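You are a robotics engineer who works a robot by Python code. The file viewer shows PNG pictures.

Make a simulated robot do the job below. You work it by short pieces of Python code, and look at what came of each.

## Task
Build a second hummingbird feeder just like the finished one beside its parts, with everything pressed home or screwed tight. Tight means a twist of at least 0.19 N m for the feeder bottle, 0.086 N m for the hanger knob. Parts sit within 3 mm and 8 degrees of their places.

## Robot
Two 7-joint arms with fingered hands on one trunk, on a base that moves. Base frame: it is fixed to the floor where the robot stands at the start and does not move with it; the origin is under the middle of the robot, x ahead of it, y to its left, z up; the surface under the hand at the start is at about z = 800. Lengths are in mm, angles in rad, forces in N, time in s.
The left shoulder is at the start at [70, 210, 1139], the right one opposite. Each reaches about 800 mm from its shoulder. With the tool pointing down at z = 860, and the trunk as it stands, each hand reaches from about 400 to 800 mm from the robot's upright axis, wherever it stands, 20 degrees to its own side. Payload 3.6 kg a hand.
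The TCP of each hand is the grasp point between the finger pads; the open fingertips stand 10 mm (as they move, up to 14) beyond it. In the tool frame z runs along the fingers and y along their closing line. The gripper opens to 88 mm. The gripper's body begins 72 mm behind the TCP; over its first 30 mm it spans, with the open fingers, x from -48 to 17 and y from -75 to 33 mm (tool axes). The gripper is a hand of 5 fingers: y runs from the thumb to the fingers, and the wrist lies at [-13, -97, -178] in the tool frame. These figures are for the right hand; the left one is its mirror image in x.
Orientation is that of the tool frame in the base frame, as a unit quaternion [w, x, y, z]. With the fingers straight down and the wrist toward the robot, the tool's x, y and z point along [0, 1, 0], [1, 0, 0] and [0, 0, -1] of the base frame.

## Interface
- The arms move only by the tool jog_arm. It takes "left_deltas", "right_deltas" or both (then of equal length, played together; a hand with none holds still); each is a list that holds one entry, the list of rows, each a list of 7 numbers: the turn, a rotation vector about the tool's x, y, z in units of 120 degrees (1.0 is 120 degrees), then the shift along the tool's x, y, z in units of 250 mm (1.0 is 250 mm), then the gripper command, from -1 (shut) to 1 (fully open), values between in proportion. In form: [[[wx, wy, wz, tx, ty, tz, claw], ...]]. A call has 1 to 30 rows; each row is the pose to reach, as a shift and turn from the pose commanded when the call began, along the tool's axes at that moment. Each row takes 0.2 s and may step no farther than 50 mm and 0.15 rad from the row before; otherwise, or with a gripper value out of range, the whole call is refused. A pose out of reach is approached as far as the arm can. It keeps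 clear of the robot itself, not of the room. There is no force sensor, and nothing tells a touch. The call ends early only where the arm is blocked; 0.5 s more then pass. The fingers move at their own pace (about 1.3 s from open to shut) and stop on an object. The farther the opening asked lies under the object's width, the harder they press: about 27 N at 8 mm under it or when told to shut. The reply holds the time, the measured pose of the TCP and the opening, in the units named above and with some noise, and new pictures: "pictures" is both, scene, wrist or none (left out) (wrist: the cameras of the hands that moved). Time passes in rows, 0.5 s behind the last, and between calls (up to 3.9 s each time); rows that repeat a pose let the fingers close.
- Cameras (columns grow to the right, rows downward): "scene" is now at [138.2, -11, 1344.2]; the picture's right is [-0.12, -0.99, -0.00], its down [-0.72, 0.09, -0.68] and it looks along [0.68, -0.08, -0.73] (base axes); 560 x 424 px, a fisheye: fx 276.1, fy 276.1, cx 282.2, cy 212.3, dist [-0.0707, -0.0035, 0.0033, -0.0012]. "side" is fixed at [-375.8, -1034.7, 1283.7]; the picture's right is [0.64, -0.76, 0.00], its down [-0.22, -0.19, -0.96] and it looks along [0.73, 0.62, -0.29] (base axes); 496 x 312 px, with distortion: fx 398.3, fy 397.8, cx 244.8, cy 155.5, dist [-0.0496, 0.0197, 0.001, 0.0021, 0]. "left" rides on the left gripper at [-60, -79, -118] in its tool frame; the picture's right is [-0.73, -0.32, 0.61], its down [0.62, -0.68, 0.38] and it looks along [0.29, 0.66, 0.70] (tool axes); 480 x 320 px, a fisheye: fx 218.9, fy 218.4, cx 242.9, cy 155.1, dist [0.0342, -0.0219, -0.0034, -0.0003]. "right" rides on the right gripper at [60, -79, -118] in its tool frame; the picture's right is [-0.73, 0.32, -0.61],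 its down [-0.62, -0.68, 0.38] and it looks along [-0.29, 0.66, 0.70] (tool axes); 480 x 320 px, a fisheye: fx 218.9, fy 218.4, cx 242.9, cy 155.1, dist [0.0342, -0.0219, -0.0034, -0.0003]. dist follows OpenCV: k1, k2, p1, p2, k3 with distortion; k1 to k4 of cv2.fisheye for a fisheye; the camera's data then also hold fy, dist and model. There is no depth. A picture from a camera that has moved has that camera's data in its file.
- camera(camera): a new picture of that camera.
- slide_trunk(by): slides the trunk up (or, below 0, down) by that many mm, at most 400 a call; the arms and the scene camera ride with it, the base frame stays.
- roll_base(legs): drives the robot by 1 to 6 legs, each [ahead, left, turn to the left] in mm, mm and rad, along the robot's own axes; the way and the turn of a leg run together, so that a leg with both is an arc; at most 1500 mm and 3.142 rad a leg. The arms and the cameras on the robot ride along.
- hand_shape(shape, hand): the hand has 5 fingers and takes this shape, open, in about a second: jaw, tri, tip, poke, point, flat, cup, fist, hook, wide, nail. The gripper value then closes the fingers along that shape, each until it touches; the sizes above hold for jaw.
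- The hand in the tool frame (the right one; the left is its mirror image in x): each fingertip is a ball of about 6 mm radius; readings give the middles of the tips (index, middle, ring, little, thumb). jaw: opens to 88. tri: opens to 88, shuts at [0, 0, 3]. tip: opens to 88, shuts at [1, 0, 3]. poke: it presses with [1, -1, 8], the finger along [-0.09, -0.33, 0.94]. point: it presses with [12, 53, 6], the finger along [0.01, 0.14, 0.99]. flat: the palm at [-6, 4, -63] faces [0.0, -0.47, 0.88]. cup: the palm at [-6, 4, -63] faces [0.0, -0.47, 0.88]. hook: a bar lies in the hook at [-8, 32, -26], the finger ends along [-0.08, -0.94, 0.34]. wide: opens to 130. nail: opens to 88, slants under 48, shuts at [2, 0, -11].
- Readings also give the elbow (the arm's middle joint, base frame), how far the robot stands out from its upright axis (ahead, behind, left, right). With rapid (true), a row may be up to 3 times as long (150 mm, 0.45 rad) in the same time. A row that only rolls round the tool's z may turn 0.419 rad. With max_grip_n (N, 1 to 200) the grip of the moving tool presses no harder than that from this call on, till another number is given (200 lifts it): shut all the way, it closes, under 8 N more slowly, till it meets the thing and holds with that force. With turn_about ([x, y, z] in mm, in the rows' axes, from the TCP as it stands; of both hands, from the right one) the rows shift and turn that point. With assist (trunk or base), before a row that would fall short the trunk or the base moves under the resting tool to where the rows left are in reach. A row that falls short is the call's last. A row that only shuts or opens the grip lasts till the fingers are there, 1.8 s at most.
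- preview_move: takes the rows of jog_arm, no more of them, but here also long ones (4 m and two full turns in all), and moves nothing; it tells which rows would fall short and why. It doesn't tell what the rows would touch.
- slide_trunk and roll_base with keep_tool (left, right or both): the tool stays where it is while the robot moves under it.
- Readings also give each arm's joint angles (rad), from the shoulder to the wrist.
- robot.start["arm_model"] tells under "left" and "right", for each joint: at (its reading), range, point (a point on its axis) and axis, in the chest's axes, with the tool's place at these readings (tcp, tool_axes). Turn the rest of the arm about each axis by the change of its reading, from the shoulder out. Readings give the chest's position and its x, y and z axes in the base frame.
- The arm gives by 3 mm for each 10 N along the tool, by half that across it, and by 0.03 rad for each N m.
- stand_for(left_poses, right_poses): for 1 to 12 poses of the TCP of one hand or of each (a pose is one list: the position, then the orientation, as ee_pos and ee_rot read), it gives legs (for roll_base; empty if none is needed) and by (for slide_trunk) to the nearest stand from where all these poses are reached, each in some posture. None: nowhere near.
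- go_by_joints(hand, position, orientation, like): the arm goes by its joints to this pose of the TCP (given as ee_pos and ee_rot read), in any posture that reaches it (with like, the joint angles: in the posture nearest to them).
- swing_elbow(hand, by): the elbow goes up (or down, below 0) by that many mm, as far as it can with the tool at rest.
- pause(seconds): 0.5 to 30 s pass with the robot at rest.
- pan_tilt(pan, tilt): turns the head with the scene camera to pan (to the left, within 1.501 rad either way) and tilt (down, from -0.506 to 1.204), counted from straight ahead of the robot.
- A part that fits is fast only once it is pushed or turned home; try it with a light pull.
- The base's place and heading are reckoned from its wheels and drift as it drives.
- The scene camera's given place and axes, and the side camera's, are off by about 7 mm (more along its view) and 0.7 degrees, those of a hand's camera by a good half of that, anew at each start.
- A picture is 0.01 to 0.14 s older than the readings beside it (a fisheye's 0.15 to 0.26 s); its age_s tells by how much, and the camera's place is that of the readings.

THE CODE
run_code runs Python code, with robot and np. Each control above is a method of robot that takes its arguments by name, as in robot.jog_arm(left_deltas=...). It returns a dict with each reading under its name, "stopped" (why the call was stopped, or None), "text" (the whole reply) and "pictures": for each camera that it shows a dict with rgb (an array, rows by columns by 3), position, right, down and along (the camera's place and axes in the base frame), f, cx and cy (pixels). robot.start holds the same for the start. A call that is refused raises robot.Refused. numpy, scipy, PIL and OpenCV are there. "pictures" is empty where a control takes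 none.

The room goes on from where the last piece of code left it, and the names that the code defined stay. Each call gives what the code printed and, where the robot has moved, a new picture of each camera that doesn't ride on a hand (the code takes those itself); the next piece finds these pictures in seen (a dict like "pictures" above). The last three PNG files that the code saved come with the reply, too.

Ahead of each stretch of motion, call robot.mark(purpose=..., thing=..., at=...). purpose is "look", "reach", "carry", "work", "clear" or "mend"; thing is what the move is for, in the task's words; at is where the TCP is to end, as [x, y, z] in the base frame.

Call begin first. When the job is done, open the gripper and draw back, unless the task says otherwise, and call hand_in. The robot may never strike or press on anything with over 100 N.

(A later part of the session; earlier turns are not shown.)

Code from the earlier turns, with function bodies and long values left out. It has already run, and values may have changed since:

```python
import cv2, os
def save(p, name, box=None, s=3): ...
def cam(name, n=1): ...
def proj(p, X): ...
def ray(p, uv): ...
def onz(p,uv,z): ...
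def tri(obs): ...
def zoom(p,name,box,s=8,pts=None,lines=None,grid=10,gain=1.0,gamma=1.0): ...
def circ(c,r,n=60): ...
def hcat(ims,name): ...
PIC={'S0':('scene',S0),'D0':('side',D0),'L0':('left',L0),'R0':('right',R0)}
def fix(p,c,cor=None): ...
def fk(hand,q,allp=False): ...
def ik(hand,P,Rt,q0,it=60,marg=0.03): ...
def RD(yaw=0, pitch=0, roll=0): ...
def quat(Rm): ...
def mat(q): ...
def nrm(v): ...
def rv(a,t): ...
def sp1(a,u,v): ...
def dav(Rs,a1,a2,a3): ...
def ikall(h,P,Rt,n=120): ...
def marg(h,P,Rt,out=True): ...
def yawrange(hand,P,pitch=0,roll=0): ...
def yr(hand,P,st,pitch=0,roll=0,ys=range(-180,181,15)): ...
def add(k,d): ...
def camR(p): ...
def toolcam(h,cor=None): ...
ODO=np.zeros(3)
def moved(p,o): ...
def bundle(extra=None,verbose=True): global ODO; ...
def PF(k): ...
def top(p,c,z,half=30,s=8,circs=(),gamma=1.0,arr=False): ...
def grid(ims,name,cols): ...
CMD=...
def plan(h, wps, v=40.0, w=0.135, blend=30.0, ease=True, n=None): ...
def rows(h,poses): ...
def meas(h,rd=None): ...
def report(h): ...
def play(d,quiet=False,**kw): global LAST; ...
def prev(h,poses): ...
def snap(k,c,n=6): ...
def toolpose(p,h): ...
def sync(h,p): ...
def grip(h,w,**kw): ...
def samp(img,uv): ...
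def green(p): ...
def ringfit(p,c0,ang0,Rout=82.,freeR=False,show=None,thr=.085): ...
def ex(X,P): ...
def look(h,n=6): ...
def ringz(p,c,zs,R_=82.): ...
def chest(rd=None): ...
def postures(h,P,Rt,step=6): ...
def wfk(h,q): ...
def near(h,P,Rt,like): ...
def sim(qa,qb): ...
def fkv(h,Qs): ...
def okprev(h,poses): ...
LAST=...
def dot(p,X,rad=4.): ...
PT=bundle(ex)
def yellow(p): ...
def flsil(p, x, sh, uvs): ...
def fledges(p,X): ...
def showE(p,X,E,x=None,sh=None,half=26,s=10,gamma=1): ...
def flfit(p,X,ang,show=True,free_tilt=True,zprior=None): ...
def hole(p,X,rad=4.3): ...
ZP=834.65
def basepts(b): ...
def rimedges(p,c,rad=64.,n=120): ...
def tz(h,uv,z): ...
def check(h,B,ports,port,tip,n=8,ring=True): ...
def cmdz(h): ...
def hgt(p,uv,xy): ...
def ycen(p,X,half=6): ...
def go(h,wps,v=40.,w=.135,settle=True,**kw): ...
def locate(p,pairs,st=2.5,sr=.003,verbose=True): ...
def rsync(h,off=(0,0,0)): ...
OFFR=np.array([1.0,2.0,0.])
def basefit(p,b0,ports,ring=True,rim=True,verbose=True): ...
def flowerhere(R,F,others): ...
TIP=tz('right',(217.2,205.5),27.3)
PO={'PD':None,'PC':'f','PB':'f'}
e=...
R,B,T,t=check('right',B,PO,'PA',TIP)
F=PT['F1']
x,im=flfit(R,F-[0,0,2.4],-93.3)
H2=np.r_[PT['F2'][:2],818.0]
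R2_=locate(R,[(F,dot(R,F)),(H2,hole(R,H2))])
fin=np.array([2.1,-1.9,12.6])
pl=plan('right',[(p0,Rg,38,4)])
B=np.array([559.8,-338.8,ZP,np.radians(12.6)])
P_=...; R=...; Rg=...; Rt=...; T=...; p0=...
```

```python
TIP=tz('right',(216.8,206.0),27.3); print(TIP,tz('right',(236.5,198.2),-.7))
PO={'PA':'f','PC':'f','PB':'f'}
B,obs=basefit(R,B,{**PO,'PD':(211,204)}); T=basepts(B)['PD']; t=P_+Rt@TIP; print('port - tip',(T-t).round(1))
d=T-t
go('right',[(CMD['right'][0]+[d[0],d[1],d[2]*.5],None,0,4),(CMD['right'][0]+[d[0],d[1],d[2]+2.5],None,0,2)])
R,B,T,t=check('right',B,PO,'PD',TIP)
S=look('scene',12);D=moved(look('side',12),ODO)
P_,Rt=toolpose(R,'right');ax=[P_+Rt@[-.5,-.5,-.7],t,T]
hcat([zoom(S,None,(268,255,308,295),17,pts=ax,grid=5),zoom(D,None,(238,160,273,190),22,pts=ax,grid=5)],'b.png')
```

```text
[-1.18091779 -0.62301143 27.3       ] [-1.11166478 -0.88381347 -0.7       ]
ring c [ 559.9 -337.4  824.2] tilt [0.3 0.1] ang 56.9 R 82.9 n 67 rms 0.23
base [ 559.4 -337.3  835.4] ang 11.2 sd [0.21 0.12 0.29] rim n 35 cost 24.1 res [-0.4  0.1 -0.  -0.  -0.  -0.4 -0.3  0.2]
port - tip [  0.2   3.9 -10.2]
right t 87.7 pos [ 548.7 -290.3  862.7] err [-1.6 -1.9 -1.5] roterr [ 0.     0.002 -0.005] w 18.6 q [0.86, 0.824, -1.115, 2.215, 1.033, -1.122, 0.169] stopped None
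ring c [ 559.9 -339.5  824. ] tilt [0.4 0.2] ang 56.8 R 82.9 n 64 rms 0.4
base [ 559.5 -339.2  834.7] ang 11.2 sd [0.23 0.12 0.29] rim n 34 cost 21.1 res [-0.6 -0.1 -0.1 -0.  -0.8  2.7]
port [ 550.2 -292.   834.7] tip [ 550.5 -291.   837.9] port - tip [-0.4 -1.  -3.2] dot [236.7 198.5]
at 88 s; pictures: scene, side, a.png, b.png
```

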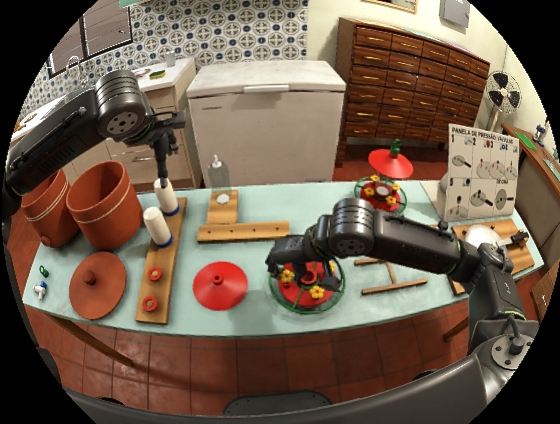

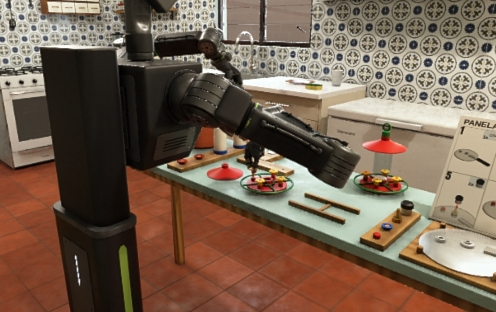

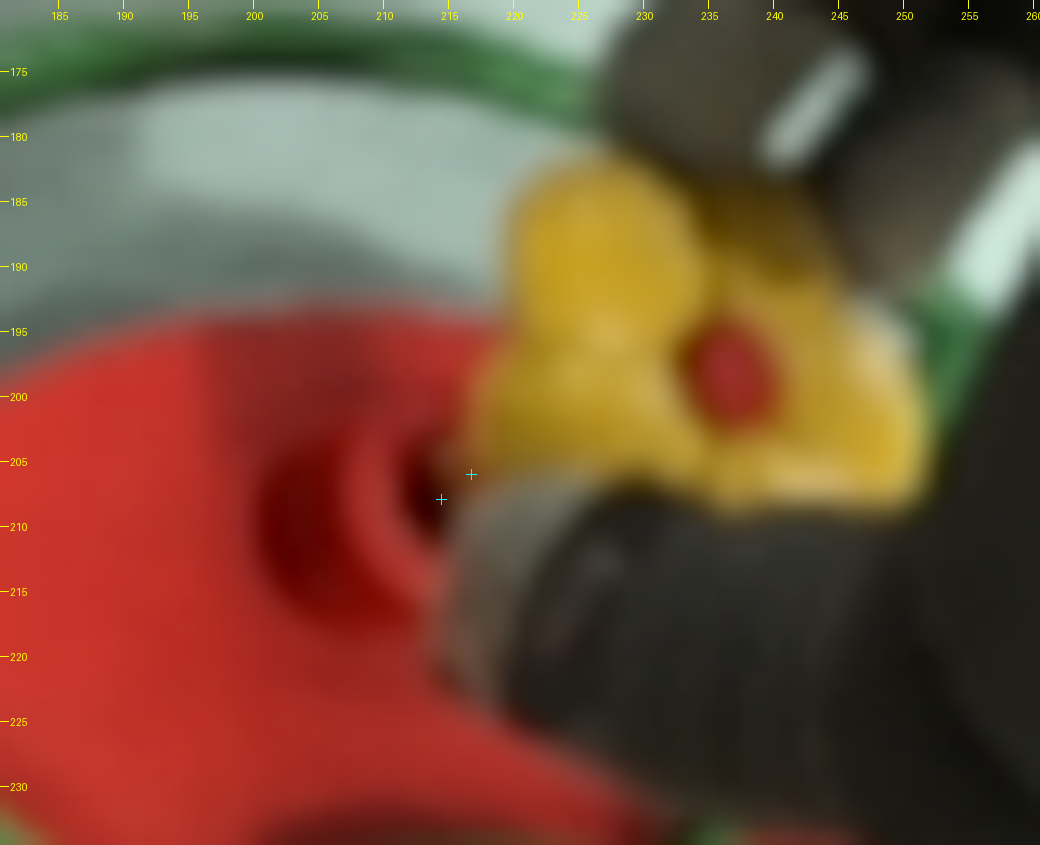

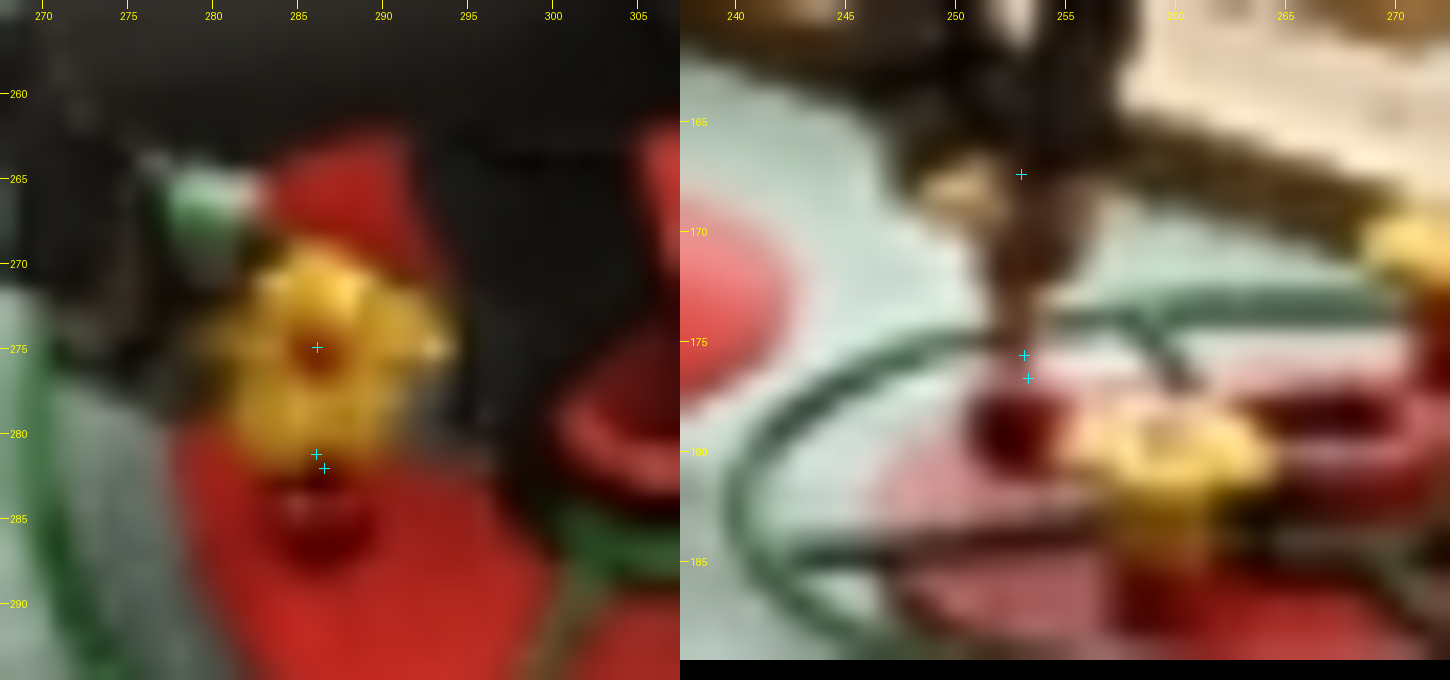

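```python
robot.mark(purpose='work',thing='flower',at=[550,-292,848])
PO={'PA':'f','PC':'f'}
p0=CMD['right'][0]+[-0.3,-0.7,0]
go('right',[(p0+[0,0,-2.5],None,0,2),(p0+[0,0,-14],None,0,3.5)])
print('cmd - measured',cmdz('right'))
R,B,T,t=check('right',B,PO,'PD',TIP);print('dot over port',(hgt(R,dot(R,T+[0,0,16]),T)-T).round(1))
if (T-t)[2]>8 and np.hypot(*(T-t)[:2])<3:
    go('right',[(CMD['right'][0]+[0,0,-7],None,0,2.5)])
    e=cmdz('right');print('cmd - measured',e)
    R,B,T,t=check('right',B,PO,'PD',TIP);print('dot over port',(hgt(R,dot(R,T+[0,0,16]),T)-T).round(1))
    go('right',[(CMD['right'][0]-e*[.5,.5,1]+[0,0,3.5],None,0,4)])
    print('cmd - measured',cmdz('right'))
    R,B,T,t=check('right',B,PO,'PD',TIP);print('dot over port',(hgt(R,dot(R,T+[0,0,16]),T)-T).round(1))
```

```text
right t 89.2 pos [ 547.4 -290.5  851.2] err [-2.6 -1.4  1. ] roterr [ 0.002 -0.    -0.005] w 18.7 q [0.834, 0.824, -1.129, 2.199, 1.007, -1.096, 0.155] stopped None
cmd - measured [ 0.1 -0.8 -1.6]
ring c [ 560.2 -338.2  821.4] tilt [0.4 0.1] ang 56.5 R 82.9 n 60 rms 0.25
base [ 559.7 -338.   832.7] ang 10.6 sd [0.3  0.19 0.29] rim n 29 cost 7.7 res [-0.1  0.2  0.1  0.1]
port [ 550.9 -290.7  832.7] tip [ 549.8 -290.1  822.4] port - tip [ 1.  -0.6 10.3] dot [237.9 199. ]
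dot over port [ 0.  -0.  17.6]
right t 90.3 pos [ 546.9 -290.6  847.9] err [-3.1 -1.5  4.7] roterr [-0.001 -0.004 -0.009] w 18.9 q [0.838, 0.827, -1.148, 2.192, 0.997, -1.077, 0.159] stopped None
cmd - measured [ 0.9 -0.6 -5.4]
ring c [ 560.  -339.1  823.7] tilt [0.  0.1] ang 56.4 R 82.9 n 60 rms 0.27
base [ 559.7 -338.9  834.3] ang 10.2 sd [0.22 0.17 0.25] rim n 26 cost 8.7 res [-0.3  0.8  0.   0. ]
port [ 551.2 -291.6  834.3] tip [ 549.6 -290.5  821.3] port - tip [ 1.6 -1.1 13. ] dot [239.  198.7]
dot over port [-0.2  0.5 15.9]
right t 91.6 pos [ 547.7 -290.5  852.6] err [-1.9 -1.7  0.5] roterr [ 0.     0.002 -0.005] w 19.0 q [0.845, 0.826, -1.143, 2.197, 1.007, -1.087, 0.162] stopped None
cmd - measured [-0.7 -0.3 -0.6]
ring c [ 560.9 -337.7  825.2] tilt [0.6 0.3] ang 56.1 R 82.9 n 61 rms 0.24
base [ 560.6 -337.4  835.3] ang 10.4 sd [0.39 0.15 0.36] rim n 27 cost 10.9 res [-0.8 -0.1 -0.4 -0.1]
port [ 551.9 -290.1  835.3] tip [ 551.2 -289.5  824.6] port - tip [ 0.7 -0.5 10.7] dot [237.5 198.7]
dot over port [-0.   0.1 17.3]
at 92 s; pictures: scene, side, a.png
```

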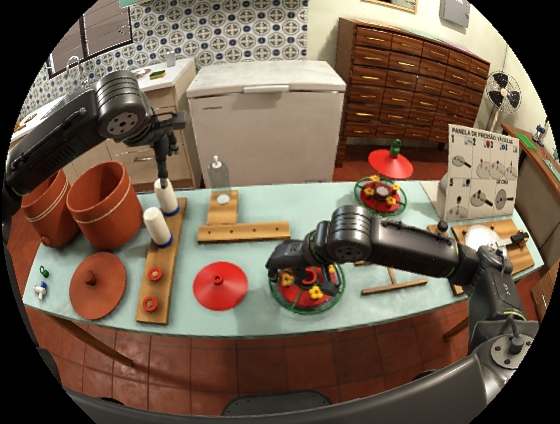

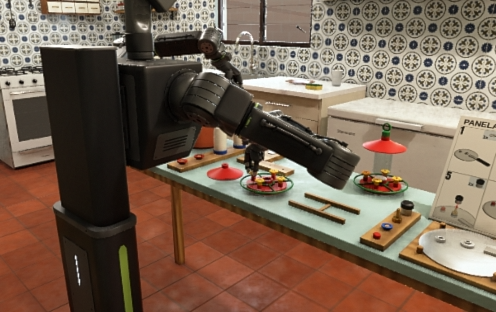

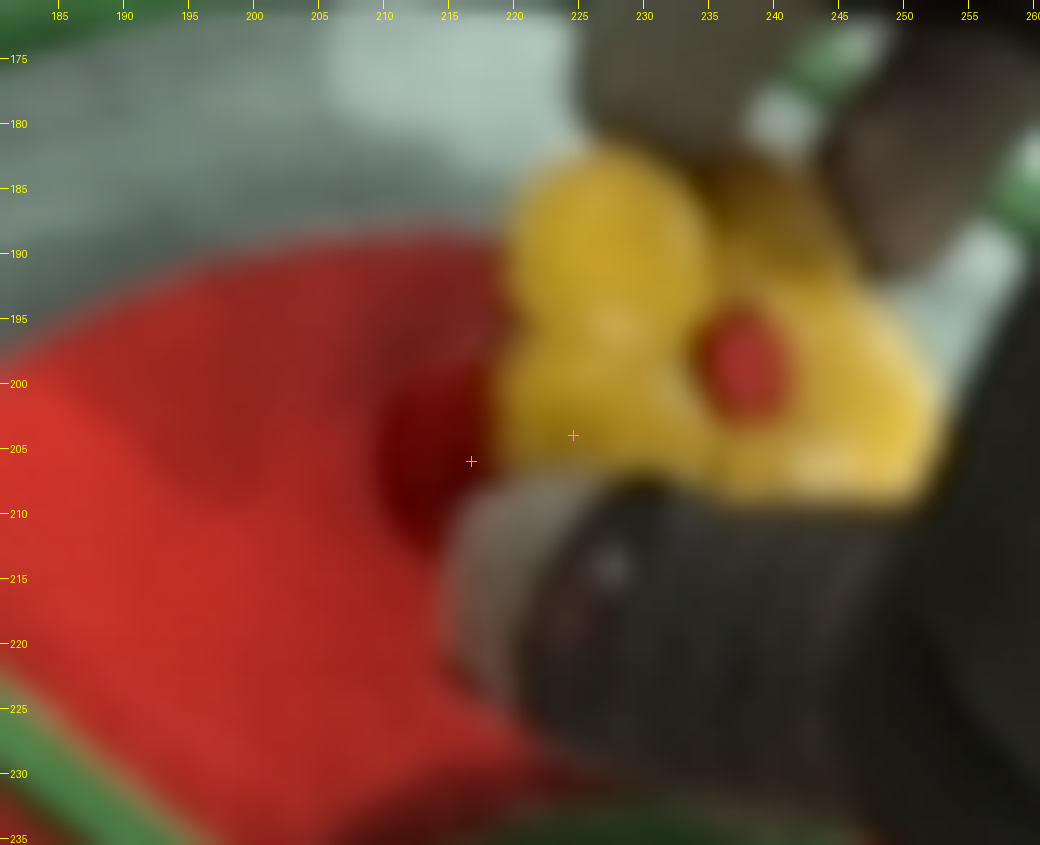

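```python
nc=(PT['neck'][:2]+PT['stud'][:2])/2; print(nc,PT['btop'])
ln=[circ([*nc,z],r) for z,r in [(823.4,17),(840,26.5),(850,26.5),(925,26.5),(942,12),(968.5,3.5)]]
L=look('left',10)
hcat([zoom(PF('R8'),None,(250,25,365,125),7,lines=ln,gamma=.8),zoom(PF('L1'),None,(268,85,335,155),10,lines=ln,gamma=1.2)],'a.png')
hcat([zoom(PF('R8'),None,(250,25,365,125),7,gamma=.8),zoom(PF('L1'),None,(268,85,335,155),10,gamma=1.2)],'b.png')
c,Rc=chest()
for n,h,P,Rg in [('hold B','right',[569,-385,848],RD(11,0,50)),('hold B 60','right',[569,-385,848],RD(11,0,60)),('bottle','left',[838,-153,920],RD(-20)),('screw a','left',[560,-338,940],RD(-30)),('screw b','left',[560,-338,940],RD(-90)),('screw c','left',[560,-338,940],RD(-145)),('knob','left',[612,468,812],RD(45))]:
    print(n); postures(h,P,Rg,9)
print(LAST['left_joint angles'],LAST['right_joint angles'])
```

```text
44 -0.75  0.43] m 0.47 elbow [ 240. -677.  947.]
   q [ 0.1   1.05 -0.46  2.05  1.5  -0.6   0.46] m 0.47 elbow [ 254. -699.  980.]
   q [ 0.24  1.15 -0.66  2.05 -1.58  0.48 -2.68] m 0.33 elbow [ 267. -712. 1008.]
   q [ 0.54  1.25 -1.04  2.05  1.66 -0.33  0.45] m 0.47 elbow [ 287. -722. 1044.]
   q [ 0.91  1.28 -1.47  2.05 -1.34  0.21 -2.77] m 0.23 elbow [ 304. -725. 1072.]
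   q [ 1.4   1.26 -2.04  2.05 -0.65  0.07  2.91] m 0.10 elbow [ 327. -723. 1107.]
   q [ 1.73  1.17 -2.44  2.05 -2.02 -0.13 -1.92] m 0.13 elbow [ 352. -713. 1139.]
   q [-1.12  2.29  0.22  2.05  1.58  0.49  0.96] m 0.03 elbow [ 411. -665. 1204.]
   q [-1.1   2.41  0.12  2.05  1.64  0.61  0.97] m 0.06 elbow [ 430. -642. 1219.]
   q [-1.08  2.55  0.02  2.05 -1.43 -0.76 -2.15] m 0.02 elbow [ 451. -609. 1234.]
hold B 60
   q [-0.04  0.23  0.24  1.96 -1.85  1.4  -2.96] m 0.02 elbow [ 228. -516.  842.]
   q [-0.07  0.34  0.16  1.96  1.36 -1.28  0.21] m 0.13 elbow [ 222. -546.  851.]
   q [-0.08  0.48  0.07  1.96  1.44 -1.14  0.24] m 0.28 elbow [ 219. -583.  868.]
   q [-0.09  0.6  -0.01  1.96 -1.63  1.02 -2.89] m 0.11 elbow [ 219. -611.  884.]
   q [-0.07  0.74 -0.13  1.96 -1.54  0.87 -2.89] m 0.12 elbow [ 224. -642.  909.]
   q [-0.04  0.85 -0.23  1.96  1.68 -0.75  0.24] m 0.56 elbow [ 231. -665.  931.]
   q [ 0.03  0.98 -0.39  1.96  1.81 -0.61  0.2 ] m 0.56 elbow [ 243. -688.  962.]
   q [ 0.16  1.11 -0.6   1.96  1.98 -0.47  0.11] m 0.56 elbow [ 260. -706.  994.]
   q [ 0.55  1.24 -1.11  1.96  2.41 -0.3  -0.21] m 0.45 elbow [ 288. -721. 1041.]
   q [ 1.09  1.27 -1.75  1.96  0.01  0.23  2.28] m 0.56 elbow [ 316. -723. 1080.]
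   q [ 1.49  1.21 -2.22  1.96  0.64  0.28  1.72] m 0.34 elbow [ 341. -717. 1111.]
   q [ 1.73  1.1  -2.55  1.96  1.02  0.39  1.42] m 0.02 elbow [ 367. -705. 1140.]
bottle
   q [ 0.99 -0.14 -0.08  1.03  0.1  -1.39 -0.17] m 0.03 elbow [480. -64. 996.]
   q [ 1.   -0.06 -0.23  1.03  0.24 -1.37 -0.09] m 0.04 elbow [484. -43. 998.]
   q [ 0.99 -0.29  0.2   1.03 -0.14 -1.39 -0.33] m 0.03 elbow [ 475. -102. 1003.]
   q [ 1.05  0.08 -0.51  1.03  0.48 -1.32  0.07] m 0.10 elbow [ 491.   -8. 1010.]
   q [ 1.1   0.15 -0.67  1.03  0.61 -1.27  0.15] m 0.14 elbow [ 495.   10. 1021.]
   q [ 1.16  0.21 -0.83  1.03  0.73 -1.22  0.22] m 0.20 elbow [ 498.   25. 1036.]
   q [ 1.21  0.25 -0.97  1.03 -2.31  1.17 -2.87] m 0.13 elbow [ 501.   35. 1049.]
   q [ 1.29  0.29 -1.14  1.03 -2.18  1.1  -2.81] m 0.19 elbow [ 504.   46. 1067.]
   q [ 1.35  0.32 -1.28  1.03  1.06 -1.04  0.38] m 0.37 elbow [ 506.   51. 1083.]
   q [ 1.44  0.33 -1.46  1.03  1.18 -0.96  0.42] m 0.45 elbow [ 509.   55. 1104.]
   q [ 1.51  0.34 -1.61  1.03 -1.85  0.89 -2.69] m 0.31 elbow [ 510.   56. 1121.]
   q [ 1.6   0.33 -1.79  1.03  1.42 -0.81  0.48] m 0.61 elbow [ 511.   53. 1142.]
   q [ 1.67  0.31 -1.94  1.03  1.53 -0.74  0.49] m 0.63 elbow [ 512.   49. 1159.]
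   q [ 1.75  0.27 -2.11  1.03  1.69 -0.65  0.48] m 0.45 elbow [ 512.   40. 1178.]
   q [ 1.8   0.23 -2.25  1.03 -1.31  0.58 -2.68] m 0.32 elbow [ 511.   30. 1192.]
   q [ 1.87  0.17 -2.41  1.03 -1.11  0.5  -2.75] m 0.15 elbow [ 510.   16. 1208.]
   q [ 1.91  0.12 -2.54  1.03  2.23 -0.44  0.31] m 0.02 elbow [ 509.    3. 1218.]
screw a
   q [ 1.48  0.19 -1.57  1.98 -2.27  1.41 -1.83] m 0.01 elbow [ 517.   12. 1113.]
   q [ 1.6   0.19 -1.67  1.98  0.92 -1.31  1.39] m 0.10 elbow [ 518.   10. 1146.]
   q [ 1.74  0.16 -1.79  1.98  0.99 -1.19  1.48] m 0.22 elbow [ 515.    4. 1186.]
   q [ 1.85  0.13 -1.89  1.98 -2.11  1.09 -1.59] m 0.32 elbow [ 509.   -5. 1217.]
   q [ 1.99  0.08 -2.01  1.98  1.08 -0.96  1.63] m 0.45 elbow [ 498.  -20. 1253.]
   q [ 2.09  0.03 -2.09  1.98 -2.04  0.86 -1.44] m 0.43 elbow [ 486.  -35. 1279.]
   q [ 2.21 -0.05 -2.19  1.98 -2.01  0.72 -1.35] m 0.35 elbow [ 467.  -57. 1308.]
   q [ 2.3  -0.12 -2.26  1.98  1.14 -0.61  1.88] m 0.28 elbow [ 449.  -77. 1327.]
   q [ 2.41 -0.22 -2.35  1.98 -2.02  0.48 -1.14] m 0.19 elbow [ 425. -104. 1345.]
   q [ 2.49 -0.3  -2.41  1.98  1.08 -0.37  2.13] m 0.10 elbow [ 403. -127. 1355.]
screw b
   q [ 1.04  0.18 -1.04  1.77 -1.91  1.41  2.92] m 0.00 elbow [483.  11. 998.]
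   q [ 1.14  0.22 -1.15  1.77  1.31 -1.31 -0.19] m 0.11 elbow [ 493.   24. 1023.]
   q [ 1.26  0.27 -1.29  1.77  1.41 -1.17 -0.16] m 0.24 elbow [ 503.   36. 1056.]
   q [ 1.37  0.29 -1.42  1.77 -1.66  1.06  3.  ] m 0.00 elbow [ 508.   42. 1084.]
   q [ 1.59  0.3  -1.66  1.77 -1.48  0.84  3.  ] m 0.00 elbow [ 513.   44. 1143.]
   q [ 1.73  0.28 -1.82  1.77  1.79 -0.71 -0.17] m 0.68 elbow [ 512.   38. 1180.]
   q [ 1.83  0.24 -1.93  1.77 -1.23  0.6   2.92] m 0.08 elbow [ 508.   30. 1208.]
   q [ 1.95  0.19 -2.08  1.77 -1.02  0.47  2.81] m 0.20 elbow [ 501.   15. 1241.]
   q [ 2.04  0.13 -2.18  1.77  2.35 -0.39 -0.5 ] m 0.38 elbow [ 4.930e+02 -1.000e+00  1.265e+03]
   q [ 2.15  0.05 -2.31  1.77  2.78 -0.31 -0.84] m 0.08 elbow [ 480.  -24. 1291.]
   q [ 2.27 -0.08 -2.47  1.77  0.4   0.31  1.67] m 0.10 elbow [ 458.  -62. 1319.]
   q [ 2.34 -0.17 -2.55  1.77 -2.4  -0.37 -1.75] m 0.02 elbow [ 445.  -85. 1330.]
screw c
   q [ 1.52  0.06 -1.57  1.28 -0.99  1.4   1.77] m 0.01 elbow [ 519.  -29. 1124.]
   q [ 1.6   0.05 -1.69  1.28  2.27 -1.34 -1.42] m 0.08 elbow [ 519.  -31. 1145.]
   q [ 1.7   0.03 -1.83  1.28  2.43 -1.26 -1.5 ] m 0.15 elbow [ 517.  -36. 1172.]
   q [ 1.78  0.01 -1.95  1.28 -0.58  1.21  1.57] m 0.20 elbow [ 514.  -42. 1192.]
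   q [ 1.87 -0.04 -2.09  1.28  2.74 -1.16 -1.67] m 0.12 elbow [ 508.  -54. 1215.]
   q [ 1.95 -0.09 -2.23  1.28 -0.21  1.13  1.36] m 0.29 elbow [ 500.  -69. 1236.]
   q [ 2.08 -0.22 -2.46  1.28  0.13  1.12  1.14] m 0.10 elbow [ 480. -102. 1265.]
knob
   q [ 0.58  0.62  0.73  0.97  0.09 -1.16 -0.15] m 0.26 elbow [360. 177. 953.]
   q [ 0.52  0.69  0.62  0.97  0.2  -1.15 -0.06] m 0.27 elbow [344. 189. 954.]
   q [ 0.71  0.53  0.94  0.97 -0.12 -1.15 -0.31] m 0.26 elbow [389. 157. 959.]
   q [ 0.42  0.81  0.4   0.97  0.41 -1.1   0.1 ] m 0.31 elbow [319. 212. 965.]
   q [0.83 0.46 1.13 0.97 2.83 1.13 2.69] m 0.03 elbow [414. 142. 972.]
   q [ 0.86  0.45  1.18  0.97 -0.36 -1.11 -0.49] m 0.30 elbow [420. 140. 977.]
   q [ 0.37  0.93  0.2   0.97  0.59 -1.04  0.23] m 0.38 elbow [302. 231. 983.]
   q [ 0.36  0.96  0.14  0.97 -2.51  1.02 -2.88] m 0.13 elbow [298. 236. 989.]
   q [0.98 0.42 1.35 0.97 2.63 1.07 2.53] m 0.24 elbow [438. 132. 996.]
   q [ 1.02  0.41  1.4   0.97 -0.56 -1.05 -0.64] m 0.37 elbow [ 443.  131. 1002.]
   q [ 0.35  1.07 -0.07  0.97  0.79 -0.94  0.37] m 0.47 elbow [ 289.  250. 1011.]
   q [ 0.36  1.11 -0.14  0.97  0.84 -0.92  0.4 ] m 0.50 elbow [ 288.  254. 1017.]
   q [1.14 0.4  1.57 0.97 2.43 0.98 2.39] m 0.43 elbow [ 457.  128. 1026.]
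   q [1.17 0.4  1.62 0.97 2.38 0.96 2.36] m 0.46 elbow [ 460.  129. 1033.]
   q [ 0.43  1.21 -0.43  0.97  0.99 -0.82  0.49] m 0.59 elbow [ 285.  265. 1043.]
   q [ 0.48  1.24 -0.53  0.97  1.03 -0.79  0.52] m 0.62 elbow [ 286.  267. 1050.]
   q [1.29 0.42 1.79 0.97 2.23 0.87 2.26] m 0.54 elbow [ 468.  132. 1059.]
   q [ 1.32  0.42  1.84  0.97 -0.96 -0.84 -0.91] m 0.57 elbow [ 469.  134. 1067.]
   q [ 0.75  1.32 -1.01  0.97 -1.95  0.69 -2.55] m 0.46 elbow [ 290.  273. 1077.]
   q [ 0.87  1.34 -1.18  0.97  1.24 -0.66  0.61] m 0.75 elbow [ 293.  274. 1085.]
   q [ 1.44  0.46  2.    0.97 -1.11 -0.74 -0.99] m 0.56 elbow [ 470.  142. 1093.]
   q [1.47 0.48 2.05 0.97 1.98 0.71 2.13] m 0.51 elbow [ 469.  146. 1101.]
   q [ 1.35  1.34 -1.87  0.97 -1.73  0.55 -2.48] m 0.52 elbow [ 304.  274. 1110.]
   q [ 1.48  1.33 -2.06  0.97  1.47 -0.51  0.67] m 0.51 elbow [ 308.  273. 1117.]
   q [ 1.58  0.54  2.22  0.97 -1.33 -0.6  -1.08] m 0.35 elbow [ 463.  158. 1124.]
   q [1.61 0.56 2.26 0.97 1.76 0.57 2.05] m 0.30 elbow [ 461.  163. 1131.]
   q [ 1.77  1.25 -2.56  0.97 -1.46  0.4  -2.47] m 0.00 elbow [ 325.  268. 1138.]
   q [ 1.69  0.62  2.41  0.97 -1.54 -0.47 -1.11] m 0.16 elbow [ 450.  176. 1147.]
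   q [ 1.75  0.68  2.52  0.97 -1.7  -0.39 -1.1 ] m 0.04 elbow [ 439.  189. 1158.]
[1.894, 0.785, -1.607, 1.95, 1.257, -1.412, 1.194] [0.845, 0.826, -1.143, 2.197, 1.007, -1.087, 0.162]
at 92 s; pictures: a.png, b.png
```

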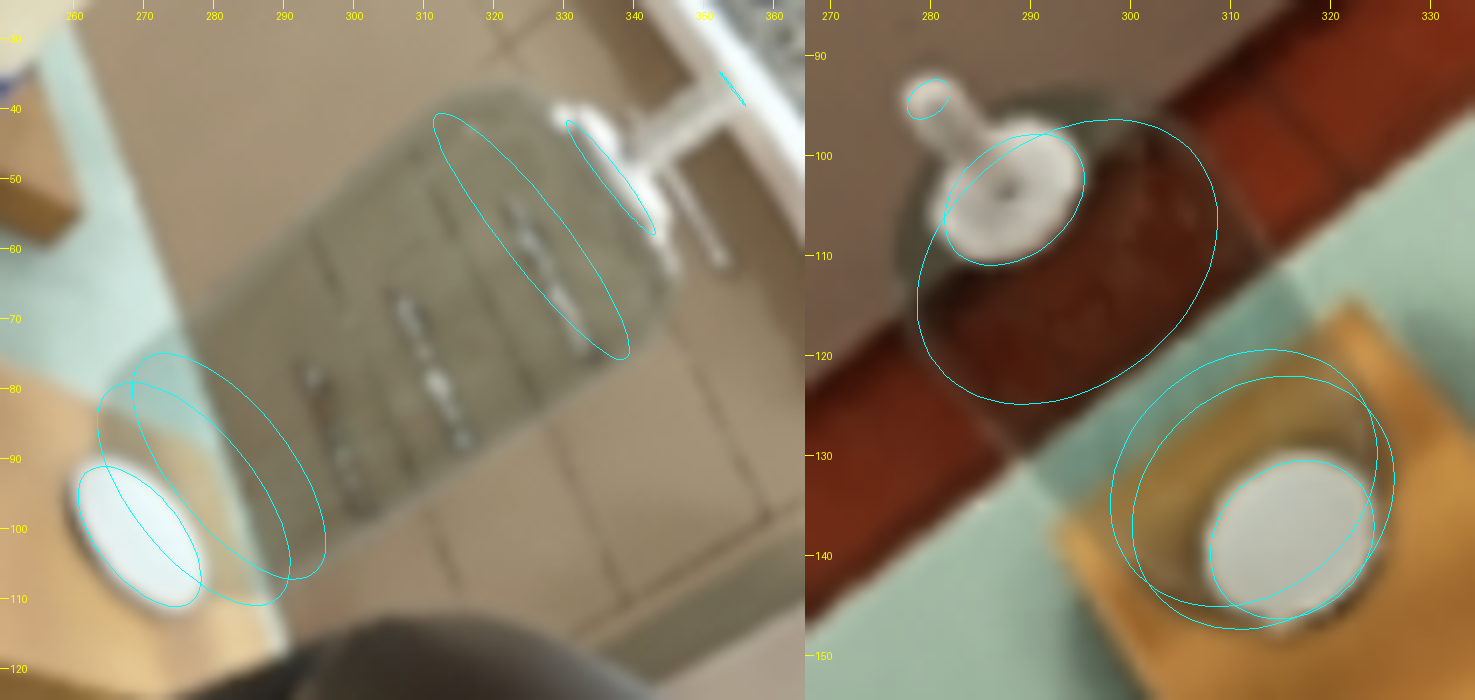

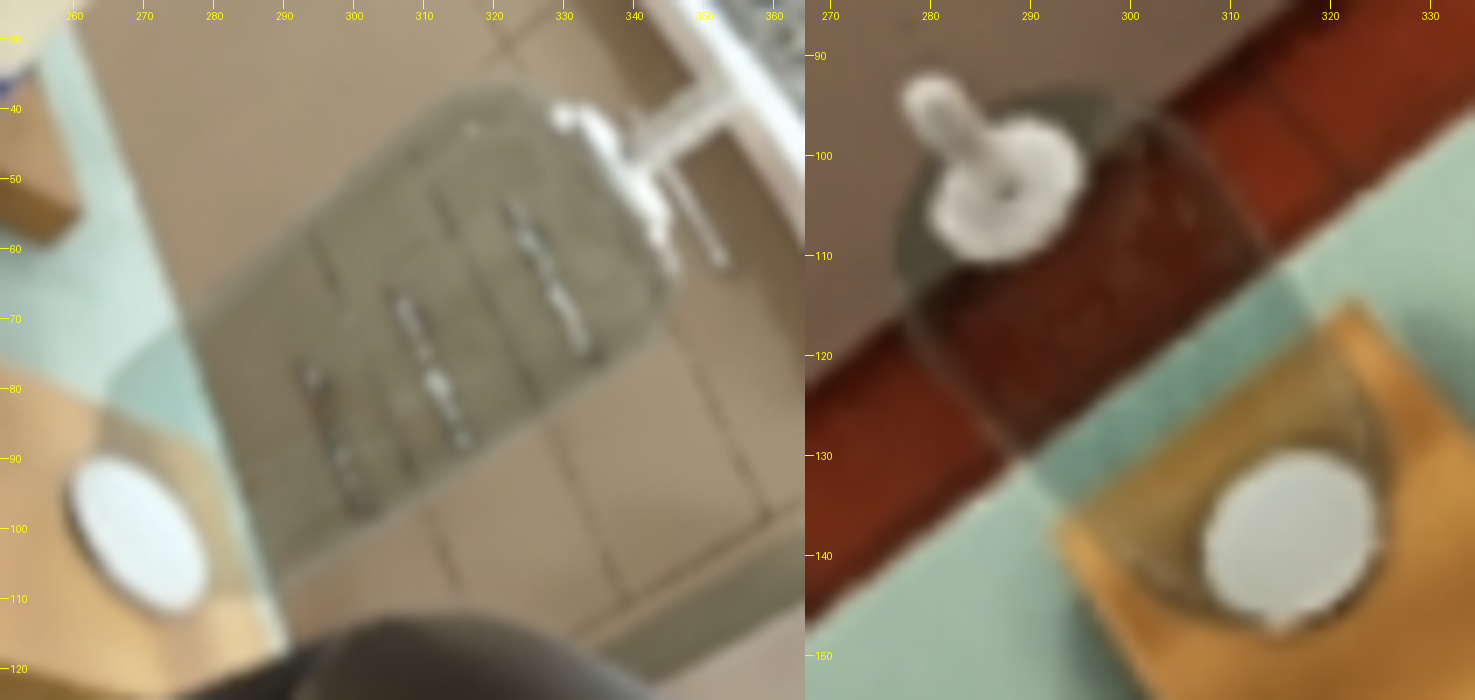

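```python
robot.mark(purpose='clear',thing='flower',at=[574,-425,895])
rsync('right',OFFR); p0=CMD['right'][0].copy();p0[2]=850.3;Rt=CMD['right'][1]
play({'right':[(p0,Rt,0.),(p0,Rt,32.),(p0,Rt,42.),(p0+[0,0,1],Rt,44.),(p0+[0,0,8],Rt,44.),(p0+[1,0,22],Rt,44.)]},quiet=True)
RH=RD(6,0,50)
go('right',[([555,-320,895],RD(50,0,10),60),([576,-430,895],RH,88)],v=36,settle=False)
LAST=robot.hand_shape(shape='tip',hand='right'); CMD['right'][2]=88.; print(LAST['right_fingertips'])
LAST=robot.hand_shape(shape='tri',hand='left'); print(LAST['left_fingertips'],LAST['left_ee_pos'])
R=look('right',8); L=look('left',8); S=look('scene',10)
pp=[v+[0,0,16.3] for v in basepts(B).values()]
zoom(R,'a.png',(0,0,480,320),3,pts=pp,grid=20)
zoom(toolcam('left')|{'rgb':L['rgb']},'b.png',(180,115,300,290),7,pts=LAST['left_fingertips']+[[0,0,0]],gamma=.7)
```

```text
right t 97.0 pos [ 573.8 -432.8  895.6] err [-2.2 -2.8  0.6] roterr [ 0.002 -0.    -0.003] w 81.2 q [0.405, 1.422, -0.817, 2.115, 1.833, -0.33, 0.415] stopped None
[[-0.1, 47.4, 3.3], [-7.4, -3.3, -35.7], [-21.7, -5.3, -47.8], [-30.6, -6.6, -52.0], [-0.5, -50.2, 1.8]]
[[-6.6, 49.3, 2.5], [7.7, 48.9, 3.4], [21.1, -6.2, -43.2], [31.2, -7.6, -47.4], [0.8, -50.1, 1.1]] [674.1, -90.0, 1070.3]
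at 105 s; pictures: scene, side, a.png, b.png
```

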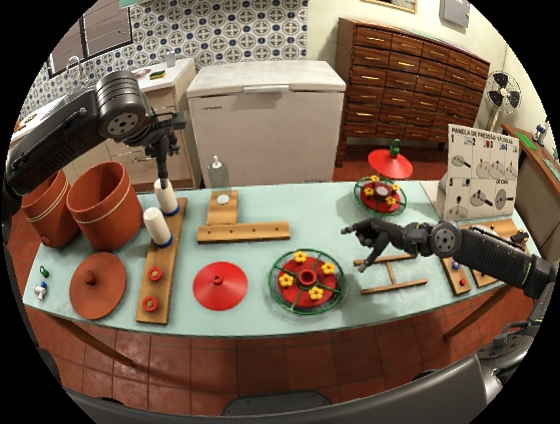

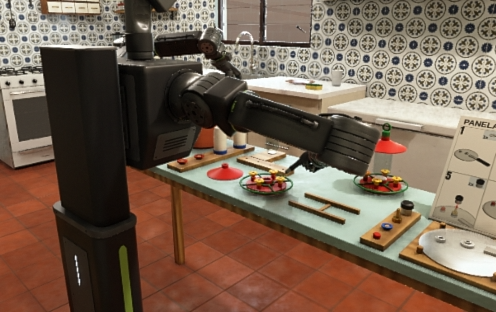

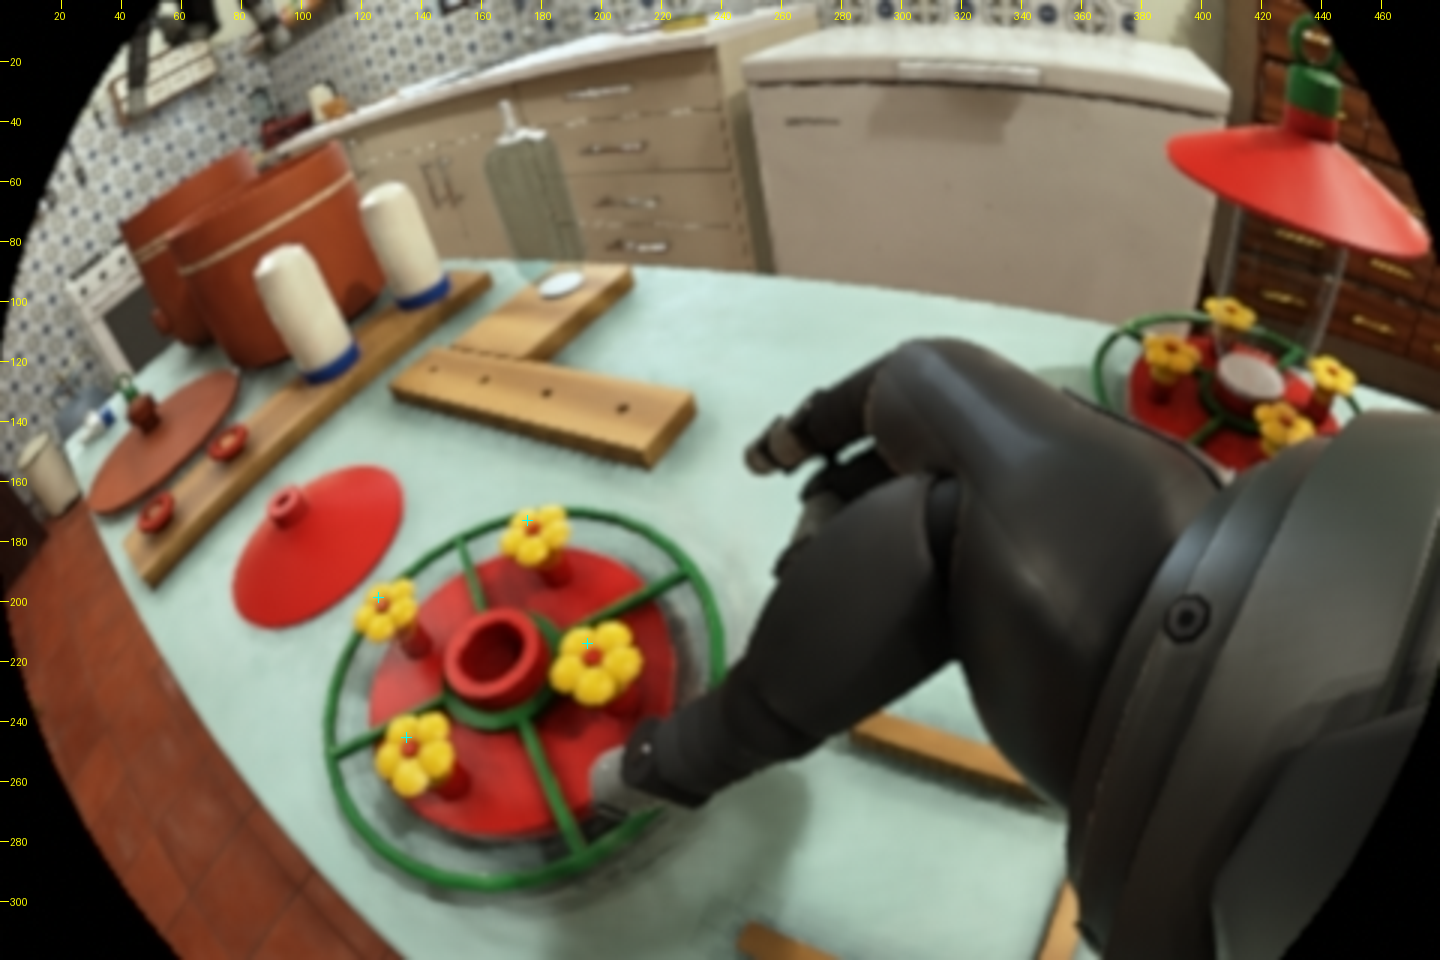

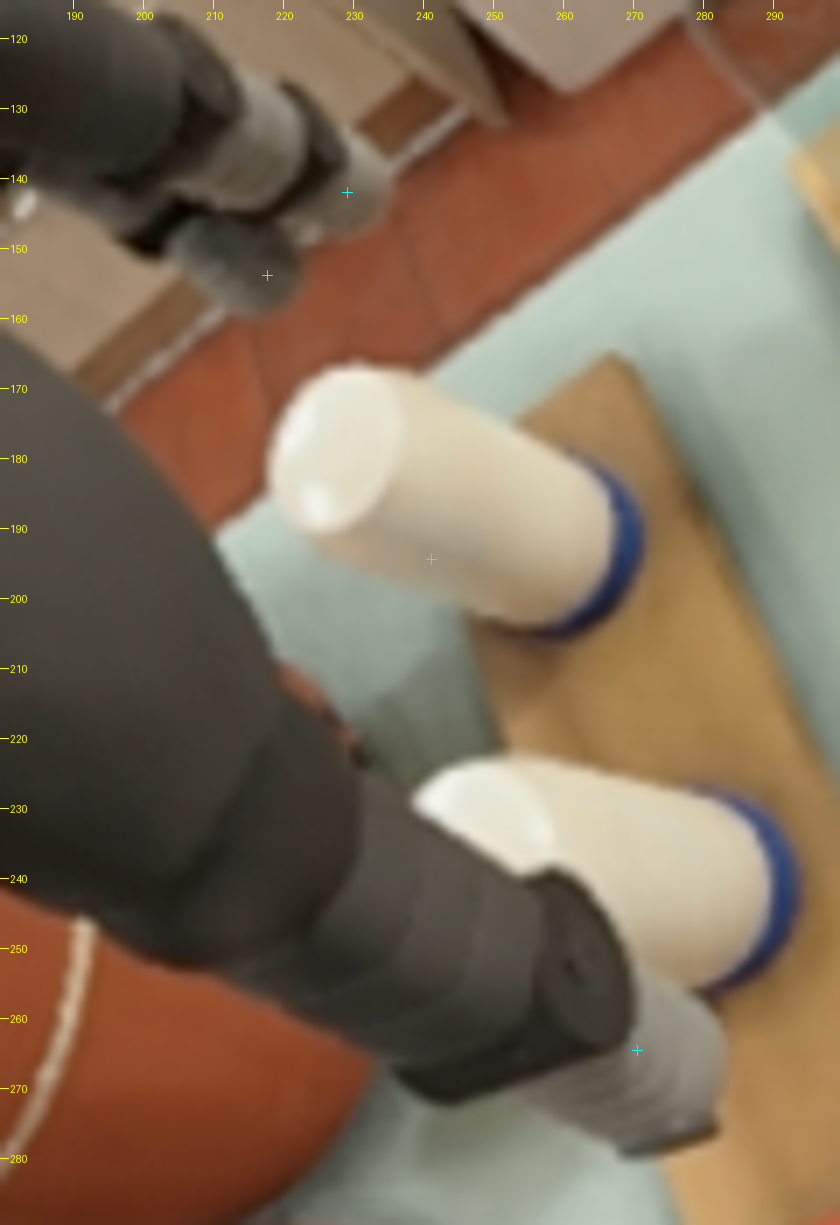

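```python
p=cam('right',16); PIC['R9']=('right',p); R=fix(p,'right')
zoom(R,'a.png',(355,0,480,165),8,gamma=.85)
zoom(R,'b.png',(100,160,250,305),8,gamma=.8)
zoom(R,'c.png',(60,20,240,185),7,gamma=.9)
```

```text
at 110 s; pictures: a.png, b.png, c.png
```

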